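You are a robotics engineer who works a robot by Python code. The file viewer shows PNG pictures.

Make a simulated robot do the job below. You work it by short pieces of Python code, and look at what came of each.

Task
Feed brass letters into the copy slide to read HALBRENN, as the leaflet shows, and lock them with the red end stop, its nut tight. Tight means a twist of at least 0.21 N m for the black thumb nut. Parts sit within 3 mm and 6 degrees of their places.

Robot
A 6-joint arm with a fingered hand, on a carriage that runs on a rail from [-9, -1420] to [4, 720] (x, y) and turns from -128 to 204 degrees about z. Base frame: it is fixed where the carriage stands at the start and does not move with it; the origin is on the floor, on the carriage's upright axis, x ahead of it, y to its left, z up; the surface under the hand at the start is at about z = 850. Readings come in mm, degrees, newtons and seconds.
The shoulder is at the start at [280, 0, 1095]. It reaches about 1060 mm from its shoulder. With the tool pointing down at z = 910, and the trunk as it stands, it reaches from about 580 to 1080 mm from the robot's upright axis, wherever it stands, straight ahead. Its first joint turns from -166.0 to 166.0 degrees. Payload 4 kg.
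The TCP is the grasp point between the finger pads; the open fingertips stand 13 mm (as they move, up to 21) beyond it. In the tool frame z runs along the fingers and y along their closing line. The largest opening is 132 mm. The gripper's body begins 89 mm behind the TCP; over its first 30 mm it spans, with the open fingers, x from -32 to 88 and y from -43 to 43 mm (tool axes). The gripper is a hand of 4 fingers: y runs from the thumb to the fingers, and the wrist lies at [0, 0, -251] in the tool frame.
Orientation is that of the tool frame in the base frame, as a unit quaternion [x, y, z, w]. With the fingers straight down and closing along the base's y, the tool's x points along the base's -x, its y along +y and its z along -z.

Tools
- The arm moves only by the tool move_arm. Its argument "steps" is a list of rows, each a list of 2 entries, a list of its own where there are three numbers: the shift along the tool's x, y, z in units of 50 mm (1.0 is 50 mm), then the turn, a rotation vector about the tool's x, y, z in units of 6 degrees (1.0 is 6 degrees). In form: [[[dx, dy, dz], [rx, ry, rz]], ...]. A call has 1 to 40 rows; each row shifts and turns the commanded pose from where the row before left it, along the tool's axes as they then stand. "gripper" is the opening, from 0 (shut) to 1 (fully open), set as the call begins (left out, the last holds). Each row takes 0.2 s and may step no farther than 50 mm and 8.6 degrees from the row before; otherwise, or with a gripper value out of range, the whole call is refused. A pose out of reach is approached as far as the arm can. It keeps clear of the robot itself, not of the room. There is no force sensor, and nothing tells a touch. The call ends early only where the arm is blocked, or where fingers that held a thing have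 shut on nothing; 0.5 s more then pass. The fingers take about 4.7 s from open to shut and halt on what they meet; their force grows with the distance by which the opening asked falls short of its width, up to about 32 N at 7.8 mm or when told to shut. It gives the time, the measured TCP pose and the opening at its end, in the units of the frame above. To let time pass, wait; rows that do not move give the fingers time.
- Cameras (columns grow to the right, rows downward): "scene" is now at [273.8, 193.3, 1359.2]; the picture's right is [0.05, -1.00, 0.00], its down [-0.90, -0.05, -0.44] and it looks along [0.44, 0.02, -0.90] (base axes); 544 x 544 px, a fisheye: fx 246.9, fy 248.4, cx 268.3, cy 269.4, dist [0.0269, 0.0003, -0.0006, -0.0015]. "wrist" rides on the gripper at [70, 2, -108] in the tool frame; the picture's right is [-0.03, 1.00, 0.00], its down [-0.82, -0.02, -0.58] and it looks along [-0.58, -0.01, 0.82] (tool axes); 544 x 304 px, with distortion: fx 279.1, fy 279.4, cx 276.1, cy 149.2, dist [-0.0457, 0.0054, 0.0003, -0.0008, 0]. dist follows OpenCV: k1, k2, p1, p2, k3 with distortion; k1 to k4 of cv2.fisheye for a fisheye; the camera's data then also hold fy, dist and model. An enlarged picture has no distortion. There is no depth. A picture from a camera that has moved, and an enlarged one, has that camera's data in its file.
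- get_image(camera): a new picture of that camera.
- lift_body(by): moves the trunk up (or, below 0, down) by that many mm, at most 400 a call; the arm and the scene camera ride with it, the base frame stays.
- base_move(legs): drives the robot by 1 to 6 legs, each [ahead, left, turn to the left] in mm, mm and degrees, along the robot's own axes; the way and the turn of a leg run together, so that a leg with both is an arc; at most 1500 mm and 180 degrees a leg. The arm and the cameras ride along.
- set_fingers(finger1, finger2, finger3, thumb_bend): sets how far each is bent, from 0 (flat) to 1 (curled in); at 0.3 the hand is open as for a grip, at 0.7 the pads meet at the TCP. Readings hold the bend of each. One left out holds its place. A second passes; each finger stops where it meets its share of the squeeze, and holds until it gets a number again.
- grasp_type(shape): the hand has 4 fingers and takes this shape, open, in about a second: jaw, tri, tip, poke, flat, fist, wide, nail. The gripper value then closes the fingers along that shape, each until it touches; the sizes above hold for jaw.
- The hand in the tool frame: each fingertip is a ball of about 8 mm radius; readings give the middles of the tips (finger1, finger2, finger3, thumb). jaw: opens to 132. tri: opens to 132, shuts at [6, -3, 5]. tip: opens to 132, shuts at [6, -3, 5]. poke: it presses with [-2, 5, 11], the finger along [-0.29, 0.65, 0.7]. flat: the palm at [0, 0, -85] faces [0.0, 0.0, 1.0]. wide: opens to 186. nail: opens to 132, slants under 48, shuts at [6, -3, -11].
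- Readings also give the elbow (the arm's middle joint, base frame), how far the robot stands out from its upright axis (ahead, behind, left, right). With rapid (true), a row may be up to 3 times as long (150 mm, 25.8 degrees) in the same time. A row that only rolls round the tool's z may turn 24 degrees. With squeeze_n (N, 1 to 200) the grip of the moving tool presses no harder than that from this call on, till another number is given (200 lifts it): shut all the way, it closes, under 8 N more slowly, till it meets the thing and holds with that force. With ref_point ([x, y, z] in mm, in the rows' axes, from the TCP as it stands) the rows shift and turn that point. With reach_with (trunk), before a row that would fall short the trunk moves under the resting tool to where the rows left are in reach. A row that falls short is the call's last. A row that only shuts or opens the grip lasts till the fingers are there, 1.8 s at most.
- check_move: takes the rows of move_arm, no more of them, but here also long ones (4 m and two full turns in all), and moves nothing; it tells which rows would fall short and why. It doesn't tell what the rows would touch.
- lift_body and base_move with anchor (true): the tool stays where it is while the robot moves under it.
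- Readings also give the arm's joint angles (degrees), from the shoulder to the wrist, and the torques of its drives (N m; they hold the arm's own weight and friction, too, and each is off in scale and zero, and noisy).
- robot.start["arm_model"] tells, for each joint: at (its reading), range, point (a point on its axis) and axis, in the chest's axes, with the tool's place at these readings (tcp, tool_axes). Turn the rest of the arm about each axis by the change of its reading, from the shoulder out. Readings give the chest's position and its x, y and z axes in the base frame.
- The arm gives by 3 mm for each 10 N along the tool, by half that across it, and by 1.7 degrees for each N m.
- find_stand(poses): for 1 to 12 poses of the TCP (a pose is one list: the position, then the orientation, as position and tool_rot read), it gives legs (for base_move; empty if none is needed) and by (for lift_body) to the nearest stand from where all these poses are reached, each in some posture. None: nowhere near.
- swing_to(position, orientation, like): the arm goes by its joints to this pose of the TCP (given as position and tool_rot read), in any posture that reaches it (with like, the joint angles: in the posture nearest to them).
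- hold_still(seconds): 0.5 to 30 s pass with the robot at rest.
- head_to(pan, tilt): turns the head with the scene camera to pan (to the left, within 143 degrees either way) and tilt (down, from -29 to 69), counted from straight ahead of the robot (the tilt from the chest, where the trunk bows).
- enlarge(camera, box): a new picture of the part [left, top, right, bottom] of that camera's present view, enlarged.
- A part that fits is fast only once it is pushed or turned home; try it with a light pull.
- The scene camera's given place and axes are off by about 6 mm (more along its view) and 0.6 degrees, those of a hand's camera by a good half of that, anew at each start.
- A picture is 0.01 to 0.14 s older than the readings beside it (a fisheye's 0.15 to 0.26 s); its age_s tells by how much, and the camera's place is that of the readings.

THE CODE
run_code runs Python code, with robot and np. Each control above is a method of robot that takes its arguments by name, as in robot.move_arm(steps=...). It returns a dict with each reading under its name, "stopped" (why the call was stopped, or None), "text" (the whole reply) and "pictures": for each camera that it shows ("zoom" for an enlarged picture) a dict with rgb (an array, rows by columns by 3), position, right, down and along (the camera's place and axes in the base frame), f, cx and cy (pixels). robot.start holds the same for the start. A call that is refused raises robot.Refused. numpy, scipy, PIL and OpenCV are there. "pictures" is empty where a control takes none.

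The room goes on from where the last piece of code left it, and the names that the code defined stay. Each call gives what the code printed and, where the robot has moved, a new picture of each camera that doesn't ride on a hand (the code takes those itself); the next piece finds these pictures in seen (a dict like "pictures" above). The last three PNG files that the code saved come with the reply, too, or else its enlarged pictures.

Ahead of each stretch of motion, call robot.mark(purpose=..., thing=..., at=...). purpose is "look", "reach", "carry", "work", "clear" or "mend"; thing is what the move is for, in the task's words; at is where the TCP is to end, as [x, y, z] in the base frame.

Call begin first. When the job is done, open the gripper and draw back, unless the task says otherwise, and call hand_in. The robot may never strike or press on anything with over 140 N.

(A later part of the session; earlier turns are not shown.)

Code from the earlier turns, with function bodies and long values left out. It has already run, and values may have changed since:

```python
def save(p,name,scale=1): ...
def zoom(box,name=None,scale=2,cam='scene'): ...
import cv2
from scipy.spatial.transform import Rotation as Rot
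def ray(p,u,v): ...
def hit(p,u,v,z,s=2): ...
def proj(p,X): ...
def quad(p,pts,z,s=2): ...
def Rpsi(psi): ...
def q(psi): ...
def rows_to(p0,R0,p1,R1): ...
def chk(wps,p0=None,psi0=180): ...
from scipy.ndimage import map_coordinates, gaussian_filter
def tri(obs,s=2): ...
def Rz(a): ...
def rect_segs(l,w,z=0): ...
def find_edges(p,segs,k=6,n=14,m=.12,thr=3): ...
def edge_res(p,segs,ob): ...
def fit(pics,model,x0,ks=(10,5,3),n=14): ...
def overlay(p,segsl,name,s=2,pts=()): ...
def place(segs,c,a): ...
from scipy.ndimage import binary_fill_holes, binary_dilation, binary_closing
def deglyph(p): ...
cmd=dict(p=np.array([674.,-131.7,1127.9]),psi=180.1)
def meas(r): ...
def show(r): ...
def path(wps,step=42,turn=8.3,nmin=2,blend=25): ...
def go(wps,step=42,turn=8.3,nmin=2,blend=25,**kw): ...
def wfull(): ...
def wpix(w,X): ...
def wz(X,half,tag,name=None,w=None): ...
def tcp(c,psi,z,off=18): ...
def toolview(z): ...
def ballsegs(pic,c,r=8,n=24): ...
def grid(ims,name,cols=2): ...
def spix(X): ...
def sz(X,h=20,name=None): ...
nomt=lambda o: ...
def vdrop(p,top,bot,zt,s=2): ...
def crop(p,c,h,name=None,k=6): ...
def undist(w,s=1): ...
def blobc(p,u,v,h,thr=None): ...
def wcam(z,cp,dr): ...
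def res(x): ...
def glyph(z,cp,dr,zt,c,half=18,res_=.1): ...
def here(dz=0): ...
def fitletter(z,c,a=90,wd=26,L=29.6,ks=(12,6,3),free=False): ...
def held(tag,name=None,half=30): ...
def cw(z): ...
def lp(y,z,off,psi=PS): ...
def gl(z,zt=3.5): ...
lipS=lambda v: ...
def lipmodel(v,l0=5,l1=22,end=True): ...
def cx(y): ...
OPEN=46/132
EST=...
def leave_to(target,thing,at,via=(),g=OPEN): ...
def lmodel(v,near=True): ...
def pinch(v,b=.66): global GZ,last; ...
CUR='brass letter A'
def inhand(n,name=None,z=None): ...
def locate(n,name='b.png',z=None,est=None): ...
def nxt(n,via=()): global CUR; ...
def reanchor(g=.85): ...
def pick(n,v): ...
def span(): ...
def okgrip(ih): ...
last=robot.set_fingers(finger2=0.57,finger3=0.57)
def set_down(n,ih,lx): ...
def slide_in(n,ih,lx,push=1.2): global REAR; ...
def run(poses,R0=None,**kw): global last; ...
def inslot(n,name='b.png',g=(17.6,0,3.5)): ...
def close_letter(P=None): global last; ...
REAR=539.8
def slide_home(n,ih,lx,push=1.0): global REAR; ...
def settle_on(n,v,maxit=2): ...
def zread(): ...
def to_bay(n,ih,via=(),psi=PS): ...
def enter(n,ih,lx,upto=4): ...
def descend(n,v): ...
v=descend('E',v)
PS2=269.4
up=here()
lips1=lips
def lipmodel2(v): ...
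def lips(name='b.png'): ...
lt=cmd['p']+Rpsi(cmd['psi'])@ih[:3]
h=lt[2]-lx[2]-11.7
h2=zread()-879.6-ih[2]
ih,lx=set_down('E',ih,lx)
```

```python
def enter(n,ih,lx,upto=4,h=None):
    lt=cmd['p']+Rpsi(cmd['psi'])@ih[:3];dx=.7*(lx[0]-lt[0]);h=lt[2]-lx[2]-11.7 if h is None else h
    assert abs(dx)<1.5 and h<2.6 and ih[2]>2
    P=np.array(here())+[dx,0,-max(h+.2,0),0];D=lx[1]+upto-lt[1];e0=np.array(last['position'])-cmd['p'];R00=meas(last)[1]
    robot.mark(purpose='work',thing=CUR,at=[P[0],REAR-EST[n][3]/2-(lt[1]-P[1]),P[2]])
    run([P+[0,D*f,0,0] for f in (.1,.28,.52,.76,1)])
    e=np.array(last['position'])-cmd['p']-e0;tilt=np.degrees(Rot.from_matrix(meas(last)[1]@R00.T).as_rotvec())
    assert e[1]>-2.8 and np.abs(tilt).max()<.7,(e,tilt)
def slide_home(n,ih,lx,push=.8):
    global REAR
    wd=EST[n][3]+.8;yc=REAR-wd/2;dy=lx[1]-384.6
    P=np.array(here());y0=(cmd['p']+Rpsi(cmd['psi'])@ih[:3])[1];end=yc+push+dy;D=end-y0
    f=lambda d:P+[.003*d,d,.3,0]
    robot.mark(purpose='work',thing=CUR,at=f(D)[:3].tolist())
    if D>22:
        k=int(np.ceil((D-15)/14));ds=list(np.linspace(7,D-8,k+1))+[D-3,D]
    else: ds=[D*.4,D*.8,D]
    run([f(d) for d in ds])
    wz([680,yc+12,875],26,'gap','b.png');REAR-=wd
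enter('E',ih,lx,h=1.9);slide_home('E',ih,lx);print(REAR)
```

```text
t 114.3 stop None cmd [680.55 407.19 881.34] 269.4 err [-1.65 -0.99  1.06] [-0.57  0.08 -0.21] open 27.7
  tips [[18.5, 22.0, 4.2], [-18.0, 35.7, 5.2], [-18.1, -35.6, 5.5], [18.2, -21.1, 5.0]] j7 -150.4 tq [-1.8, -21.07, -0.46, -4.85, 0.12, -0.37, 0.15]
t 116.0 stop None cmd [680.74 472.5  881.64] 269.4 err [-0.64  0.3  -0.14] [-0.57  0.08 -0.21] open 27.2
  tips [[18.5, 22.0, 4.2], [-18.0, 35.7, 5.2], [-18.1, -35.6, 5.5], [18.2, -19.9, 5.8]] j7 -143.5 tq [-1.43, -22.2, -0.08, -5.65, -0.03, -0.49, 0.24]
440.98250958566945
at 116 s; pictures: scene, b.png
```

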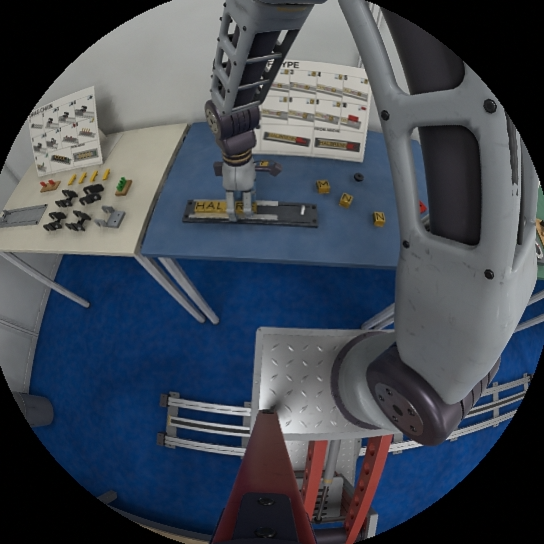

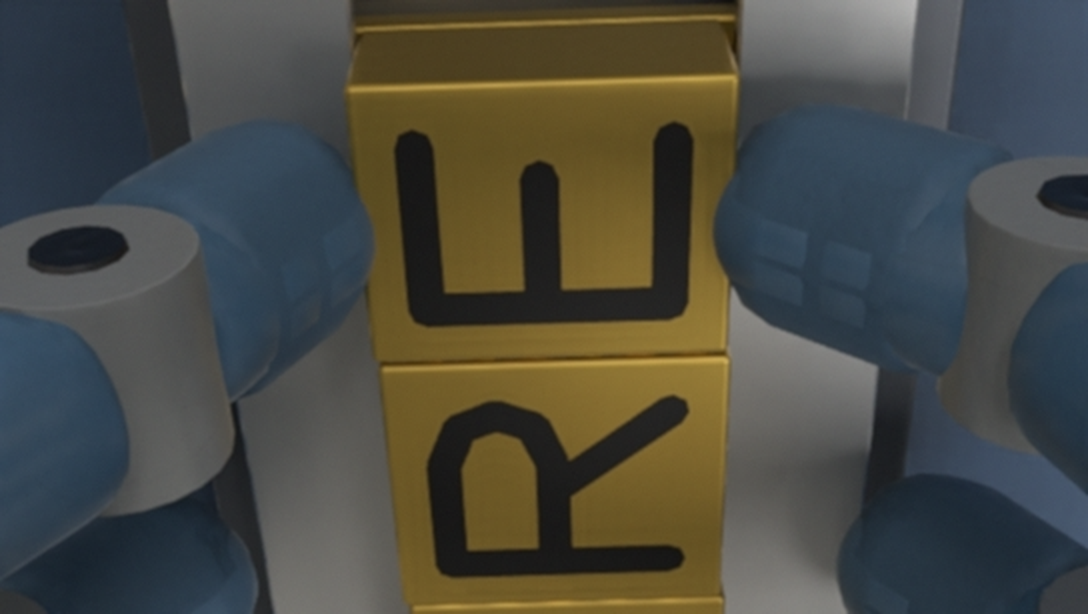

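```python
EST['N1']=(736.5,198.5,154.95,27.3)
v=nxt('N1');reanchor(0);save(wfull(),'a.png',2);v=descend('N1',v)
```

```text
t 118.1 stop None cmd [680.74 472.5  903.64] 269.4 err [-1.84  0.4  -0.34] [-0.49  0.16 -0.21] open 45.5
  tips [[17.9, 30.3, 5.4], [-18.1, 31.2, 5.9], [-17.4, -31.5, 4.6], [17.5, -30.5, 5.1]] j7 -143.8 tq [-1.25, -22.85, -0.35, -4.77, 0.08, -0.04, 0.17]
t 120.3 stop None cmd [744.12 214.81 903.  ] 244.9 err [-2.92 -1.01  0.1 ] [ 0.04  0.16 -0.02] open 45.9
  tips [[17.9, 31.2, 4.5], [-18.1, 31.2, 5.9], [-17.4, -31.5, 4.6], [17.5, -30.5, 5.1]] j7 -152.7 tq [-1.73, -21.77, -0.2, -4.78, -0.12, -0.01, 0.12]
N1 [739.35 199.76 869.54 154.84  27.75]
  reanchor [-2.22 -0.71 -0.3 ] [-1.47 -2.34  1.  ]
gz 873.5394420336689 872.35
t 121.6 stop None cmd [746.75 215.51 872.77] 244.8 err [-1.75  0.39 -0.47] [-0.06  0.1   0.25] open 39.4
  tips [[18.1, 26.7, 5.3], [-18.3, 28.0, 4.6], [-17.1, -28.3, 5.7], [18.3, -28.0, 5.9]] j7 -152.4 tq [-1.21, -22.57, -0.47, -4.41, 0.04, -0.11, 0.17]
N1 [737.61 198.85 869.59 154.82  27.78]
tool [18.97  1.19  3.18] zread 2.75
at 122 s; pictures: scene, a.png, b.png
```

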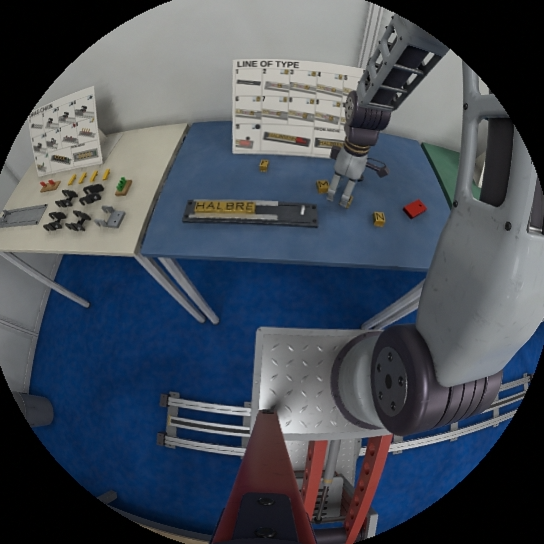

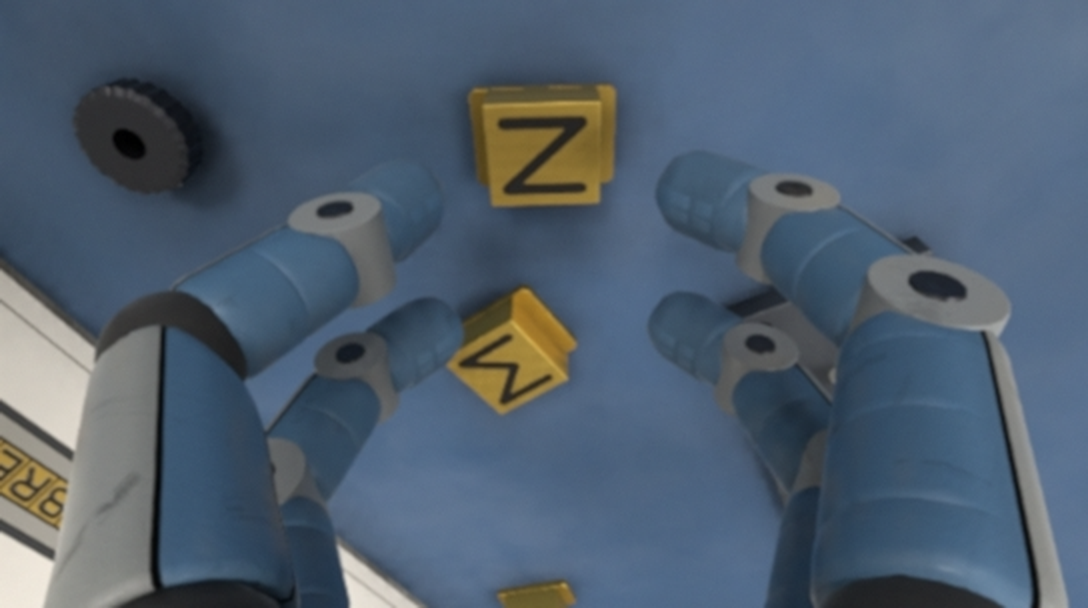

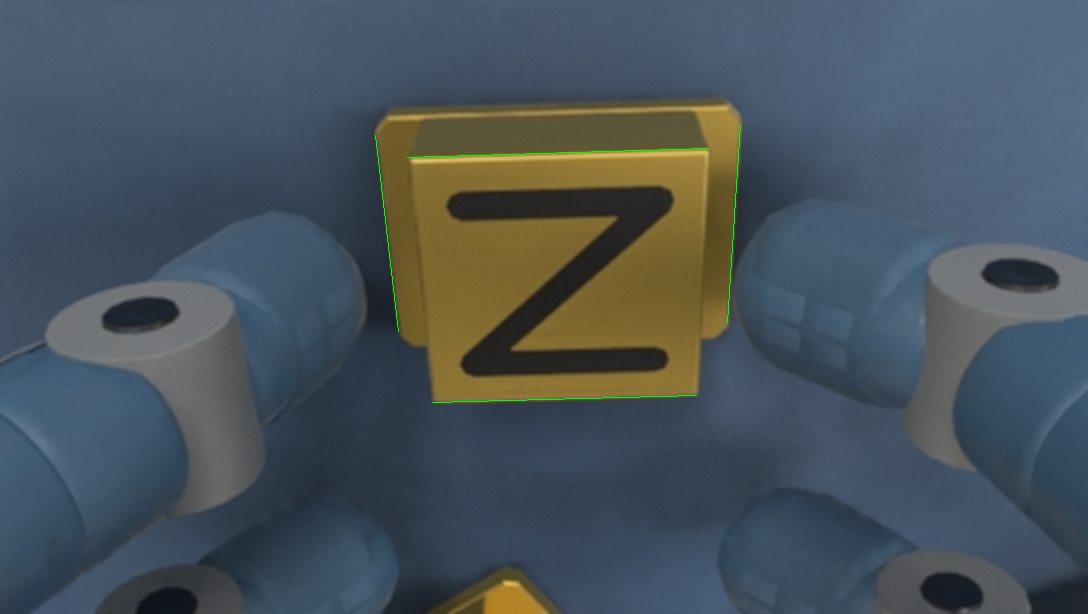

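```python
EST['N1']=(*EST['N1'][:3],27.4)
P=(np.array(tcp(v[:2],90+v[3],cmd['p'][2]+.5,17.6))*.75+np.array(here(.5))*.25).tolist()
close_letter(P);ih=inhand('N1','a.png');print(zread(),span());okgrip(ih);assert ih[2]>2
reanchor(.5)
ih,lx=to_bay('N1',ih,psi=PS2);okgrip(ih);lx[2]-=.8;ih,lx=set_down('N1',ih,lx);print('clear',cmd['p'][2]-lx[2],'h2',zread()-879.6-ih[2]);sz([680,375,870],22);sz([680,375,870],22,'c.png');
```

```text
t 122.2 stop None cmd [745.51 214.96 873.27] 244.8 err [-1.11 -0.76 -1.57] [-0.06  0.1   0.27] open 26.8
  tips [[18.4, 23.6, 5.3], [-18.2, 21.9, 4.9], [-17.9, -22.0, 4.9], [18.7, -21.2, 5.6]] j7 -152.5 tq [-1.25, -22.71, -0.44, -4.56, 0.02, -0.05, 0.14]
t 123.2 stop None cmd [745.51 214.96 873.27] 244.8 err [-1.01 -0.76 -1.87] [0.   0.   0.27] open 26.1
  tips [[17.9, 20.7, 4.6], [-17.1, 35.8, 5.6], [-17.9, -35.5, 4.9], [18.8, -20.2, 4.7]] j7 -152.5 tq [-1.16, -23.1, -0.64, -4.11, -0.04, -0.1, 0.09]
in hand [17.45  0.19  2.2   0.26]
872.05 40.9
  reanchor [-0.31 -0.46 -2.27] [ 0.08  0.84 -0.37]
t 125.7 stop None cmd [678.41 380.45 889.7 ] 269.4 err [-0.91  0.55  1.4 ] [-0.24  0.24 -0.05] open 25.9
  tips [[17.9, 20.7, 4.6], [-18.0, 35.2, 5.6], [-17.9, -35.5, 4.9], [18.8, -20.2, 4.7]] j7 -154.0 tq [-0.72, -21.59, -0.25, -4.94, 0.14, -0.15, 0.04]
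in hand [17.68  0.21  1.84  0.28]
lips [679.71 385.55 867.48  -0.24] letter [678.01 362.77 887.86] h 8.679485803616604 890.6999999999999
t 126.4 stop None cmd [679.9  382.45 879.92] 269.4 err [-2.9   0.55  1.68] [-0.24  0.24 -0.05] open 25.9
  tips [[17.9, 20.7, 4.6], [-18.0, 35.2, 5.6], [-17.9, -35.5, 4.9], [18.8, -20.2, 4.7]] j7 -153.7 tq [-1.61, -20.97, -0.48, -4.48, -0.1, -0.13, 0.16]
in hand [17.24  0.27  2.05 -0.02]
lips [680.2  385.72 866.45  -0.34] letter [679.45 365.21 877.87] h -0.28675380622503255
clear 13.463542306786394 h2 0.0997038869884963
at 126 s; pictures: scene, a.png, b.png, c.png
```

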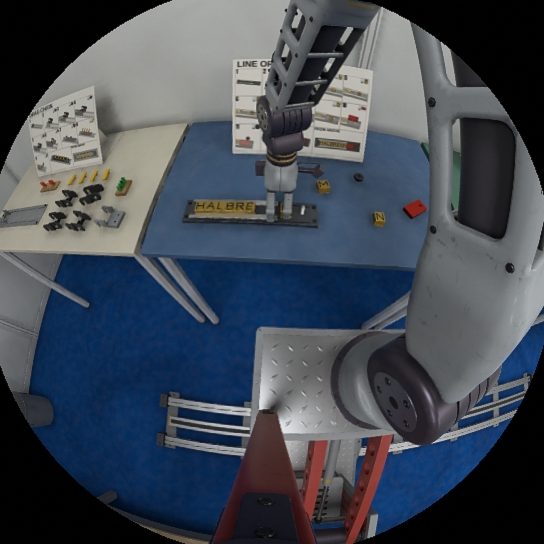

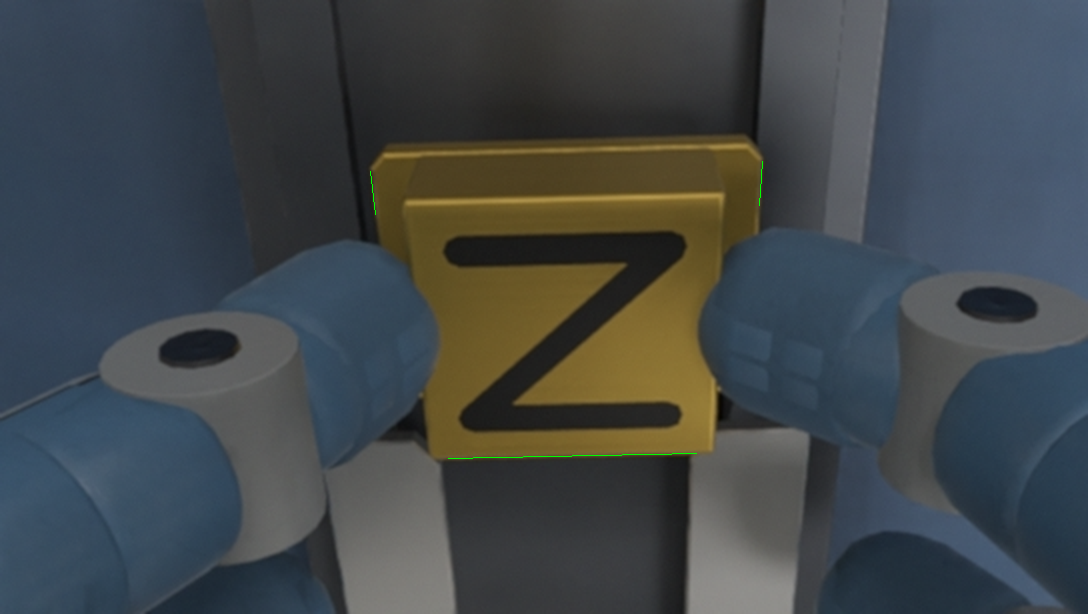

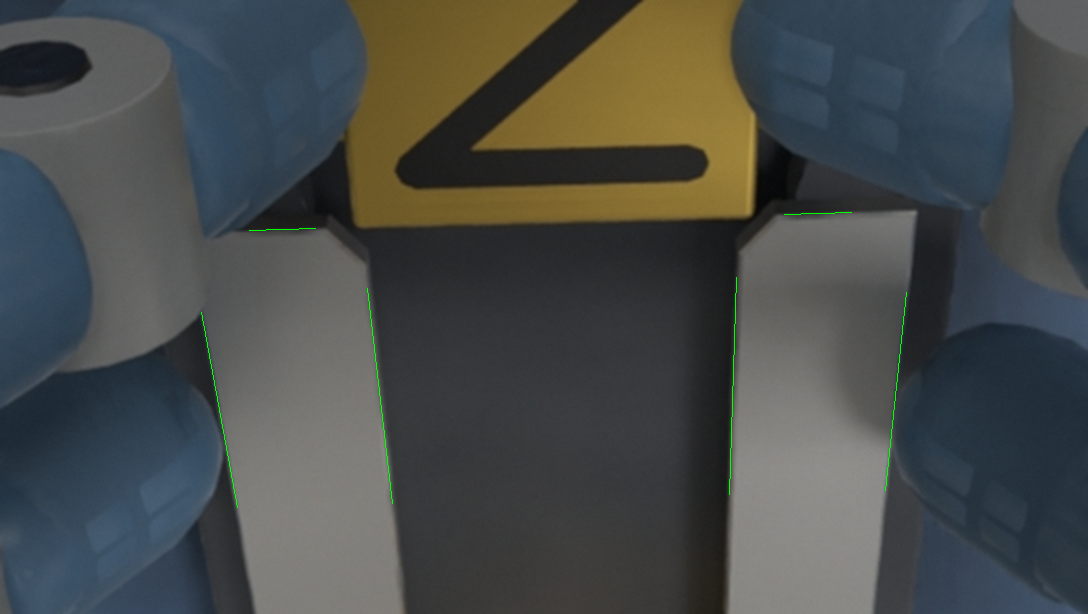

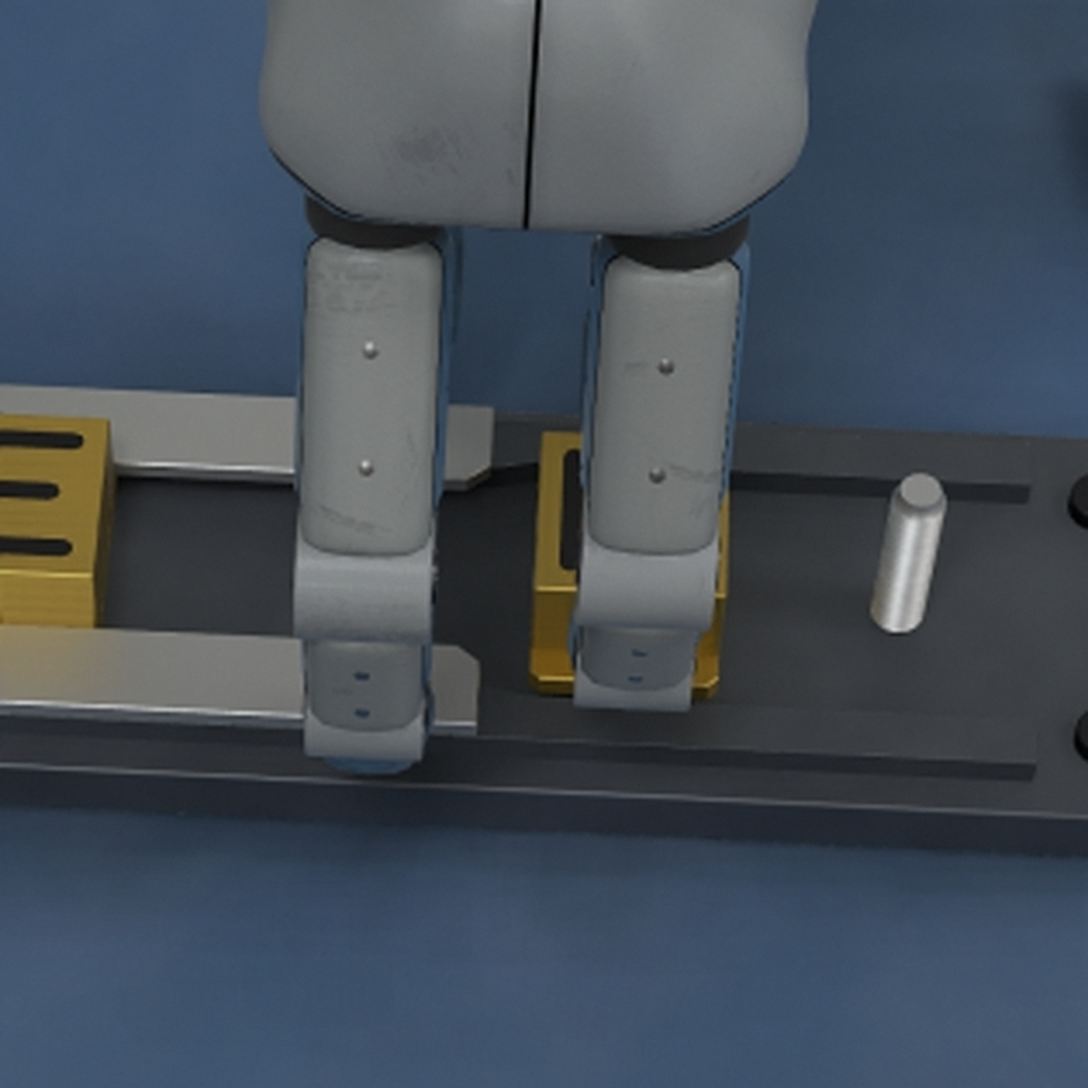

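```python
def enter(n,ih,lx,upto=2,h=None,ease=0):
    lt=cmd['p']+Rpsi(cmd['psi'])@ih[:3];dx=.7*(lx[0]-lt[0]);h=lt[2]-lx[2]-11.7 if h is None else h
    assert abs(dx)<1.5 and h<2.6
    P=np.array(here())+[dx,0,-max(h+.2,0),0];D=lx[1]+upto-lt[1];e0=np.array(last['position'])-cmd['p'];R00=meas(last)[1]
    robot.mark(purpose='work',thing=CUR,at=[P[0],REAR-EST[n][3]/2-(lt[1]-P[1]),P[2]])
    run([P+[0,D*f,ease*(f>.5),0] for f in (.12,.32,.56,.78,1)])
    e=np.array(last['position'])-cmd['p']-e0;tilt=np.degrees(Rot.from_matrix(meas(last)[1]@R00.T).as_rotvec())
    assert e[1]>-2.8 and np.abs(tilt).max()<.7,(e,tilt)
enter('N1',ih,lx,ease=1.0);slide_home('N1',ih,lx);print(REAR)
```

```text
t 127.6 stop None cmd [680.43 404.96 880.92] 269.4 err [-1.13 -0.06  0.88] [-0.32  0.33 -0.21] open 25.9
  tips [[17.9, 20.7, 4.6], [-18.0, 35.2, 5.6], [-17.9, -35.5, 4.9], [18.8, -20.2, 4.7]] j7 -151.2 tq [-1.05, -22.65, -0.71, -5.6, -0.06, -0.5, 0.02]
t 128.9 stop None cmd [680.55 446.04 881.22] 269.4 err [-1.05  0.46 -0.12] [-0.32  0.33 -0.21] open 25.9
  tips [[17.3, 22.2, 5.3], [-18.0, 35.2, 5.6], [-17.9, -35.5, 4.9], [17.7, -18.8, 4.4]] j7 -146.8 tq [-1.1, -21.86, -0.37, -5.39, 0.15, -0.54, 0.14]
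412.78250958566946
at 129 s; pictures: scene, b.png
```

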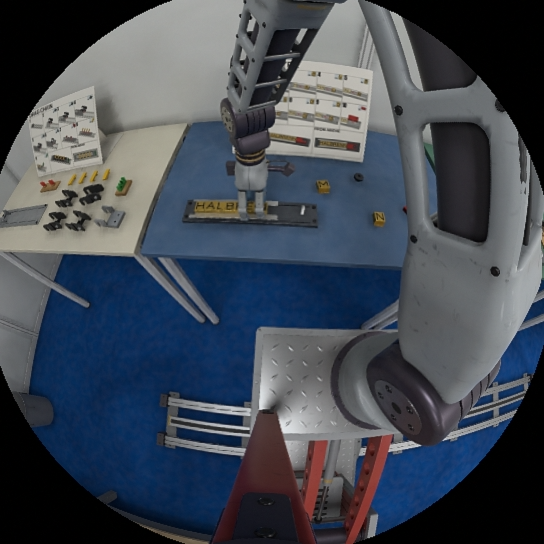

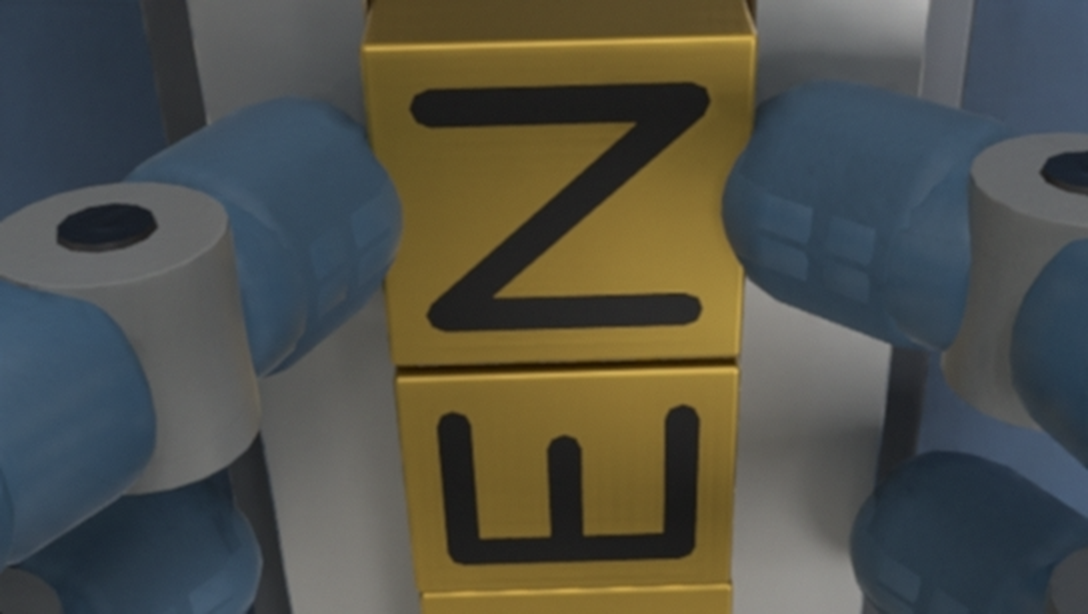

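```python
def leave_to(target,thing,at,via=(),g=OPEN,**kw):
    robot.mark(purpose='clear',thing=CUR,at=here(22)[:3])
    run([here(),here(1),here(8),here(22)],gripper=g)
    robot.mark(purpose='reach',thing=thing,at=at)
    go([here(18),*via,target],step=45,**kw)
EST['N2']=(683,111.5,-1.9,27.4);x,y,a,_=EST['N2']
leave_to(tcp((x,y),90+a,903),'brass letter N',tcp((x,y),90+a,873)[:3],via=[tcp((x,y),90+a,922)],turn=15,rapid=True)
v=locate('N2');reanchor(0);w=wfull();save(w,'a.png',2);v=descend('N2',v)
```

```text
t 130.9 stop None cmd [680.55 446.04 903.22] 269.4 err [-2.25  0.46 -0.92] [-0.24  0.24 -0.05] open 44.9
  tips [[17.7, 30.5, 4.9], [-17.3, 32.0, 5.4], [-18.1, -31.9, 6.0], [18.2, -29.9, 5.0]] j7 -146.9 tq [-1.13, -20.82, -0.32, -4.37, -0.03, -0.08, 0.17]
t 134.5 stop None cmd [682.4   93.51 903.  ] 88.1 err [-0.7  -2.41  2.  ] [-0.48  0.17  0.12] open 44.9
  tips [[17.6, 31.6, 4.7], [-18.8, 31.1, 5.9], [-18.1, -31.9, 6.0], [18.2, -29.9, 5.0]] j7 -11.6 tq [-1.3, -19.55, -0.43, -4.24, -0.02, -0.14, 0.15]
N2 [683.58 113.81 866.45  -1.69  27.72]
  reanchor [-0.   -2.11  1.6 ] [-0.32 -0.91  1.8 ]
gz 870.448281414475 871.0
t 135.8 stop None cmd [683.06  96.41 870.81] 88.3 err [-1.96  0.29  0.49] [-0.48  0.17 -0.09] open 39.2
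  tips [[17.9, 27.6, 5.6], [-18.3, 27.6, 5.0], [-18.0, -27.7, 6.1], [18.2, -27.7, 5.6]] j7 -10.7 tq [-1.59, -21.54, -0.69, -3.24, 0.05, -0.12, 0.17]
N2 [684.06 111.54 868.08  -1.88  27.31]
tool [15.15  0.55  2.72] zread 0.8000000000000682
at 136 s; pictures: scene, a.png, b.png
```

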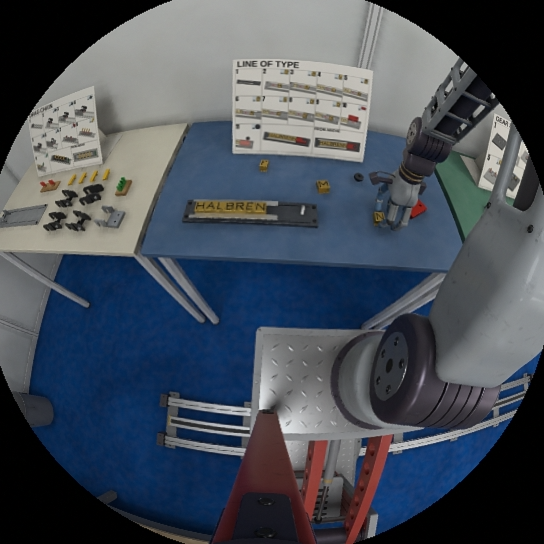

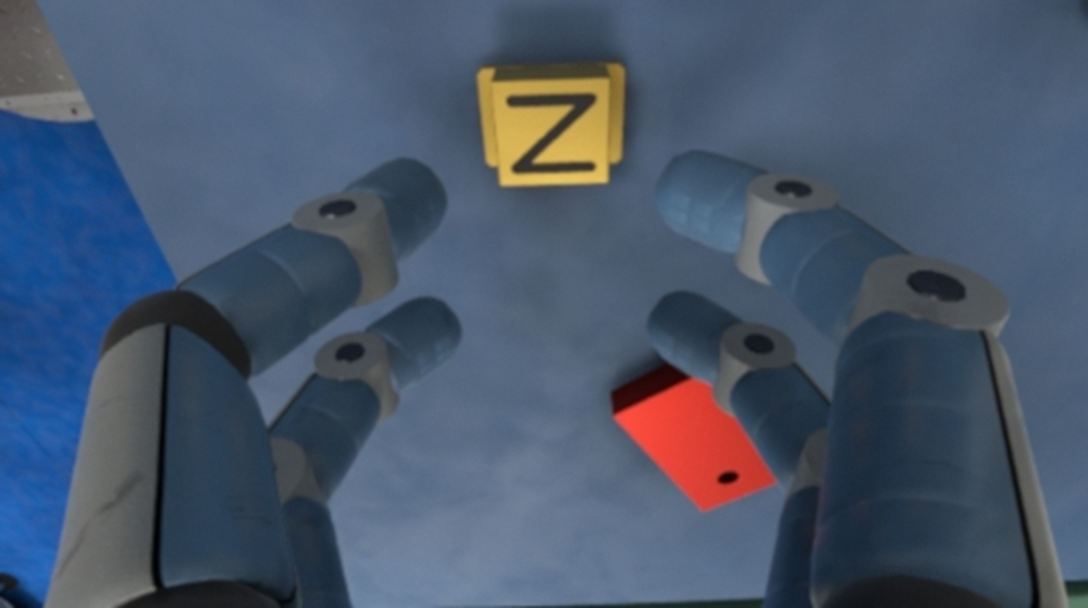

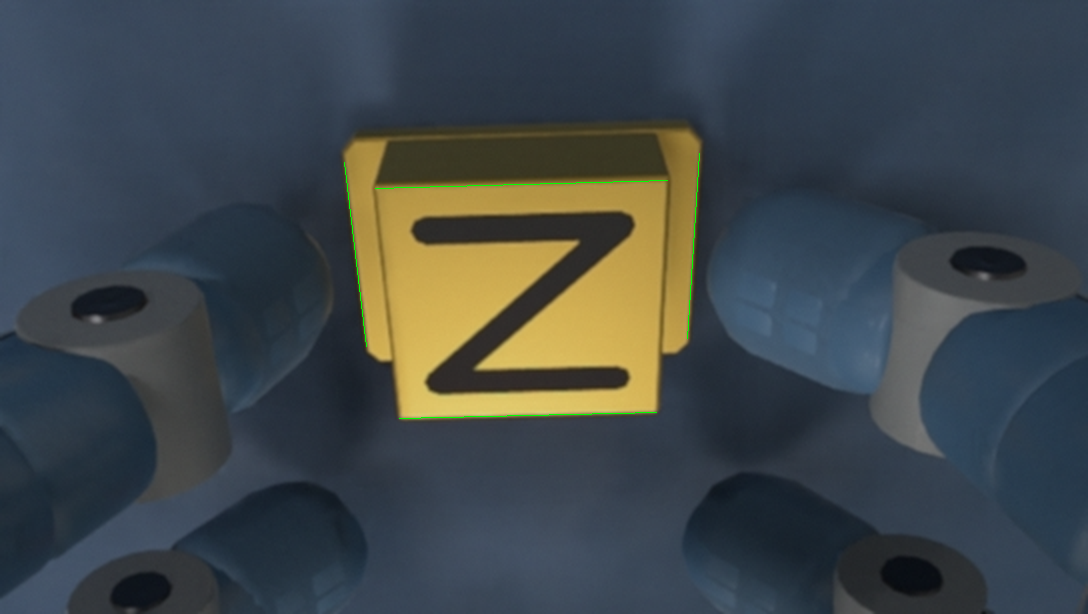

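```python
P=(np.array(tcp(v[:2],90+v[3],cmd['p'][2]+1.7,17.4))*.7+np.array(here(1.7))*.3).tolist()
close_letter(P);ih=inhand('N2','a.png');print(zread(),span());okgrip(ih);assert ih[2]>2
reanchor(.5)
robot.mark(purpose='carry',thing=CUR,at=lp(366,882,ih)[:3])
up=here();up[2]=920
go([up,lp(363,924,ih),lp(363,890.5+ih[2]-3,ih)],step=32,blend=18,R0=Rot.from_rotvec(np.radians([-.4,.15,0])).as_matrix()@Rpsi(cmd['psi']))
ih=inhand('N2','a.png');lx=lips();okgrip(ih);print(lx,zread());zS1=wz([678.5,322,886],14,'stud')
ih,lx=set_down('N2',ih,lx);print('clear',cmd['p'][2]-lx[2],'h2',zread()-879.6-ih[2])
```

```text
t 136.5 stop None cmd [683.36  94.83 872.51] 88.2 err [-0.76 -0.63  1.19] [-0.48  0.17  0.04] open 29.6
  tips [[18.1, 22.4, 4.5], [-18.6, 23.3, 5.0], [-18.5, -22.8, 5.0], [17.9, -22.6, 5.0]] j7 -11.0 tq [-1.31, -20.37, -0.49, -3.77, -0.1, -0.13, 0.08]
t 137.5 stop None cmd [683.36  94.83 872.51] 88.2 err [-0.76 -0.63  0.99] [-0.48  0.17  0.04] open 25.4
  tips [[18.2, 20.8, 3.9], [-17.9, 34.7, 5.7], [-17.7, -32.8, 6.3], [18.4, -19.9, 3.9]] j7 -10.9 tq [-0.58, -20.47, -0.35, -3.98, -0.03, -0.04, 0.15]
in hand [17.83  0.03  2.79 -0.29]
872.9 40.7
  reanchor [-0.06 -0.33  0.59] [-0.18  0.87 -0.01]
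t 140.6 stop None cmd [677.82 345.17 890.29] 89.4 err [-3.02  0.53  2.61] [ 0.32 -0.16 -0.21] open 25.4
  tips [[18.2, 20.8, 3.9], [-17.9, 34.7, 5.7], [-18.6, -34.5, 6.5], [18.4, -19.9, 3.9]] j7 21.1 tq [-0.61, -21.17, -0.05, -4.51, 0.05, -0.16, 0.13]
in hand [17.82 -0.03  2.91 -0.54]
[679.21 383.52 865.74  -0.42] 892.65
t 141.4 stop None cmd [678.86 347.17 880.05] 89.4 err [-2.26  1.23  2.65] [ 0.4  -0.25 -0.13] open 25.4
  tips [[18.2, 20.8, 3.9], [-17.9, 34.7, 5.7], [-18.6, -34.5, 6.5], [18.3, -19.9, 4.9]] j7 21.1 tq [-1.58, -20.08, -0.76, -4.6, 0.08, -0.18, 0.13]
in hand [17.48 -0.11  3.12 -0.16]
lips [679.12 384.09 865.19  -0.29] letter [678.93 364.65 876.93] h 0.043564026799504774
clear 14.861396349413099 h2 -0.2678323226137329
at 141 s; pictures: scene, a.png, b.png
```

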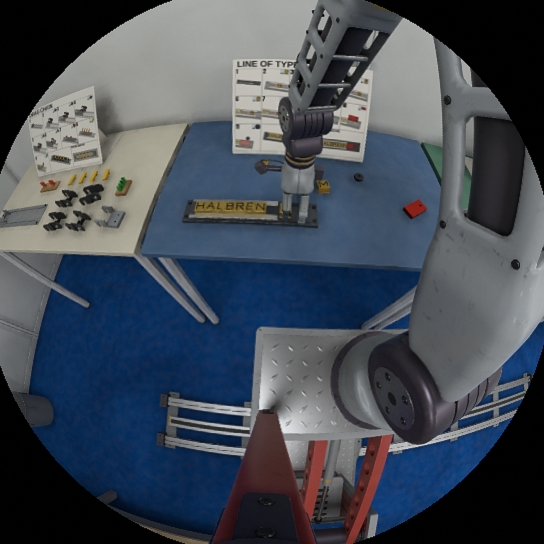

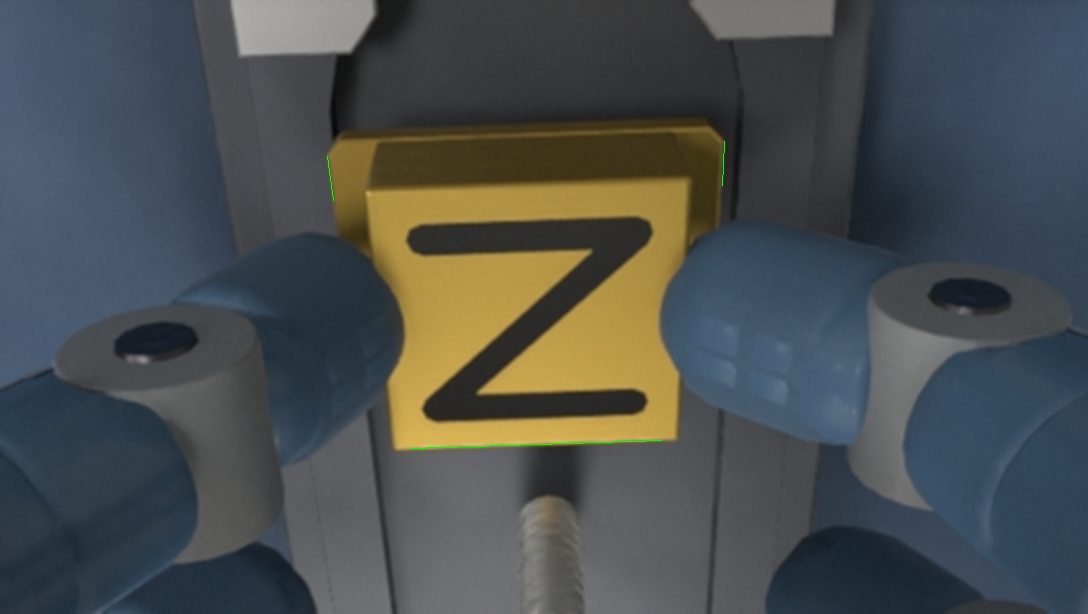

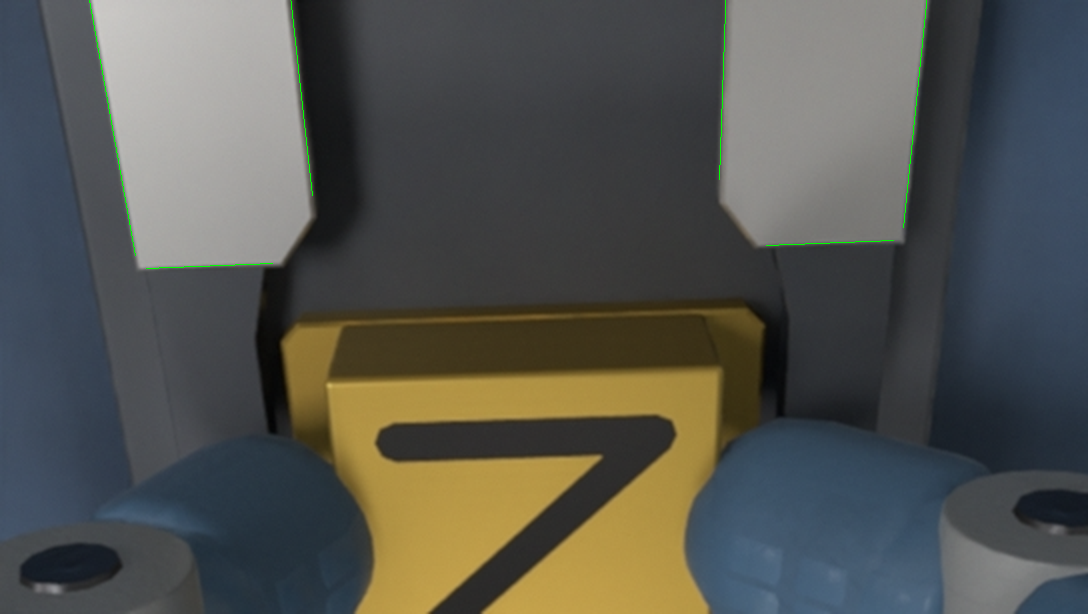

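```python
zS2=wz([678.5,322,886],14,'stud');lxS2=lx.copy()
enter('N2',ih,lx);slide_home('N2',ih,lx,push=2.4);w=wfull();save(w,'a.png',2);zS3=wz([678.5,322,886],14,'stud',None,w)
```

```text
t 142.8 stop None cmd [678.99 368.6  879.81] 89.4 err [-1.39 -0.1   2.09] [ 0.32 -0.16 -0.21] open 25.4
  tips [[18.2, 20.8, 3.9], [-17.9, 34.7, 5.7], [-18.6, -34.5, 6.5], [18.1, -19.9, 4.0]] j7 23.9 tq [-2.01, -21.26, -0.64, -3.87, 0.11, -0.19, 0.19]
t 143.7 stop None cmd [679.03 382.92 880.11] 89.4 err [-2.23 -1.22  2.99] [ 0.32 -0.16 -0.21] open 25.4
  tips [[18.2, 20.8, 3.9], [-17.9, 34.7, 5.7], [-18.6, -34.5, 6.5], [18.1, -19.9, 4.0]] j7 25.8 tq [-2.32, -21.74, -0.61, -4.27, 0.47, -0.18, 0.16]
at 144 s; pictures: scene, b.png, a.png
```

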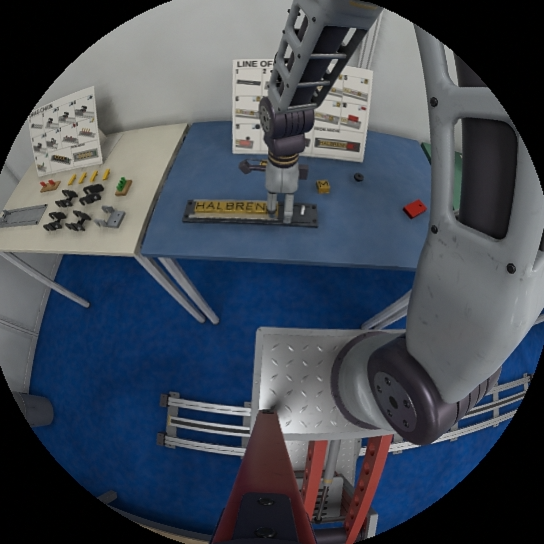

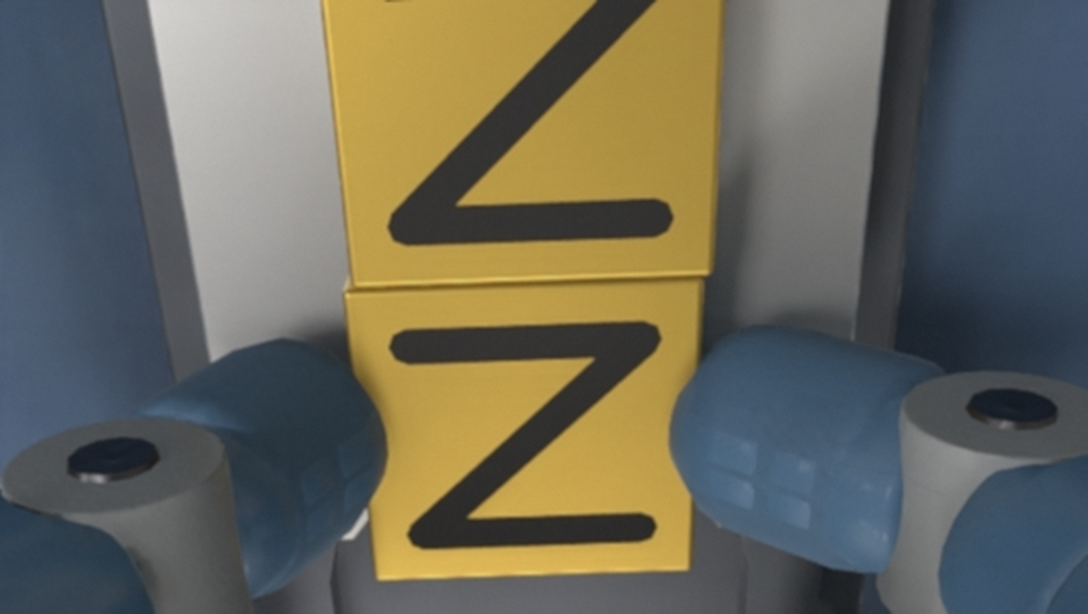

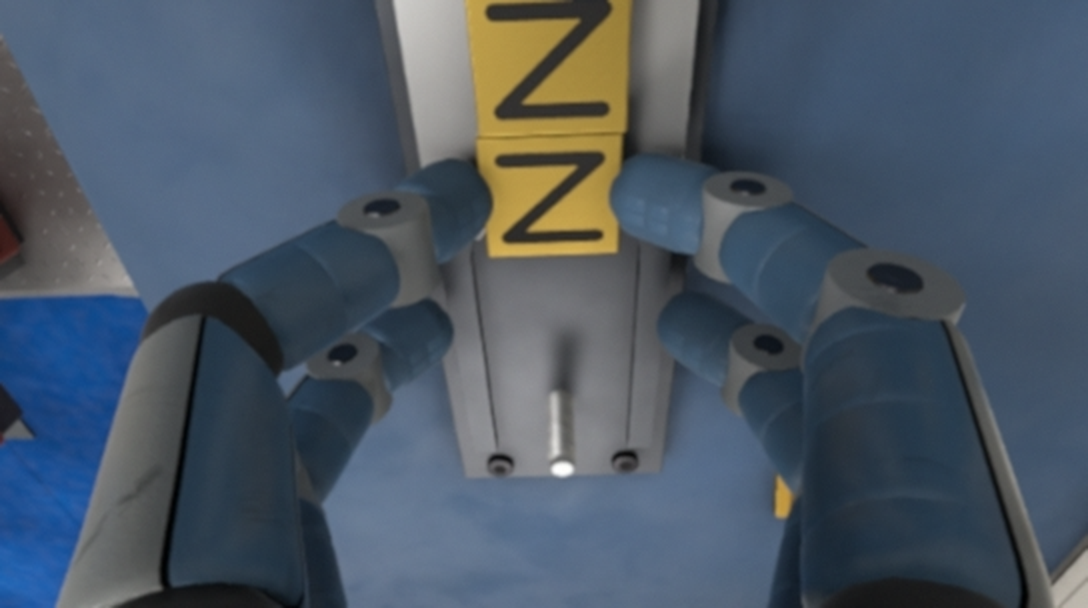

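```python
leave_to([737,-22.5,905,122],'red end stop',[737,-22.5,868],g=56/132);CUR='red end stop'
reanchor(0);w=wfull();save(w,'a.png',2);zs=wz([737,-22.5,865],48,'stop',None,w);zs.pop('_g');c=cw(zs)
f=zs['rgb'].astype(float);m=binary_fill_holes((f[...,0]>1.8*f[...,1])&(f[...,0]>90));ys,xs=np.nonzero(m)
o=np.array([hit(c,u,v_,865,1) for u,v_ in zip(xs[::40],ys[::40])]);(rx,ry),sz_,ang=cv2.minAreaRect(o[:,:2].astype(np.float32));print(rx,ry,sz_,ang)
smod=lambda v:place(rect_segs(v[4],40),v[:3],v[3])
vs=fit([c],smod,[rx,ry,865,122,78.6],ks=(8,4,3),n=24)[0];print(vs);overlay(c,[smod(vs)],'b.png')
sl=sz([680,490,870],46,'c.png')
```

```text
t 145.9 stop None cmd [679.03 382.92 902.11] 89.4 err [-3.03 -0.02  3.49] [ 0.49 -0.16 -0.21] open 56.6
  tips [[18.0, 35.7, 4.9], [-18.0, 36.9, 5.4], [-17.9, -36.9, 4.6], [17.9, -35.7, 5.5]] j7 25.6 tq [-1.71, -20.04, -0.41, -4.64, 0.0, -0.05, 0.29]
t 148.7 stop None cmd [737.  -22.5 905. ] 122.0 err [-3.2  0.6 -0.1] [ 0.61 -0.08  0.1 ] open 56.6
  tips [[18.0, 35.7, 4.9], [-18.0, 36.9, 5.4], [-17.9, -36.9, 4.6], [17.9, -35.7, 5.5]] j7 -58.6 tq [-1.59, -23.75, -0.07, -4.9, -0.01, -0.09, 0.16]
  reanchor [-2.5  0.9 -0.5] [-2.    0.38  1.4 ]
739.0549926757812 -23.527477264404297 (39.99143981933594, 77.41619873046875) 31.955060958862305
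[739.13 -23.5  865.03 121.74  77.66]
at 149 s; pictures: scene, a.png, b.png, c.png
```

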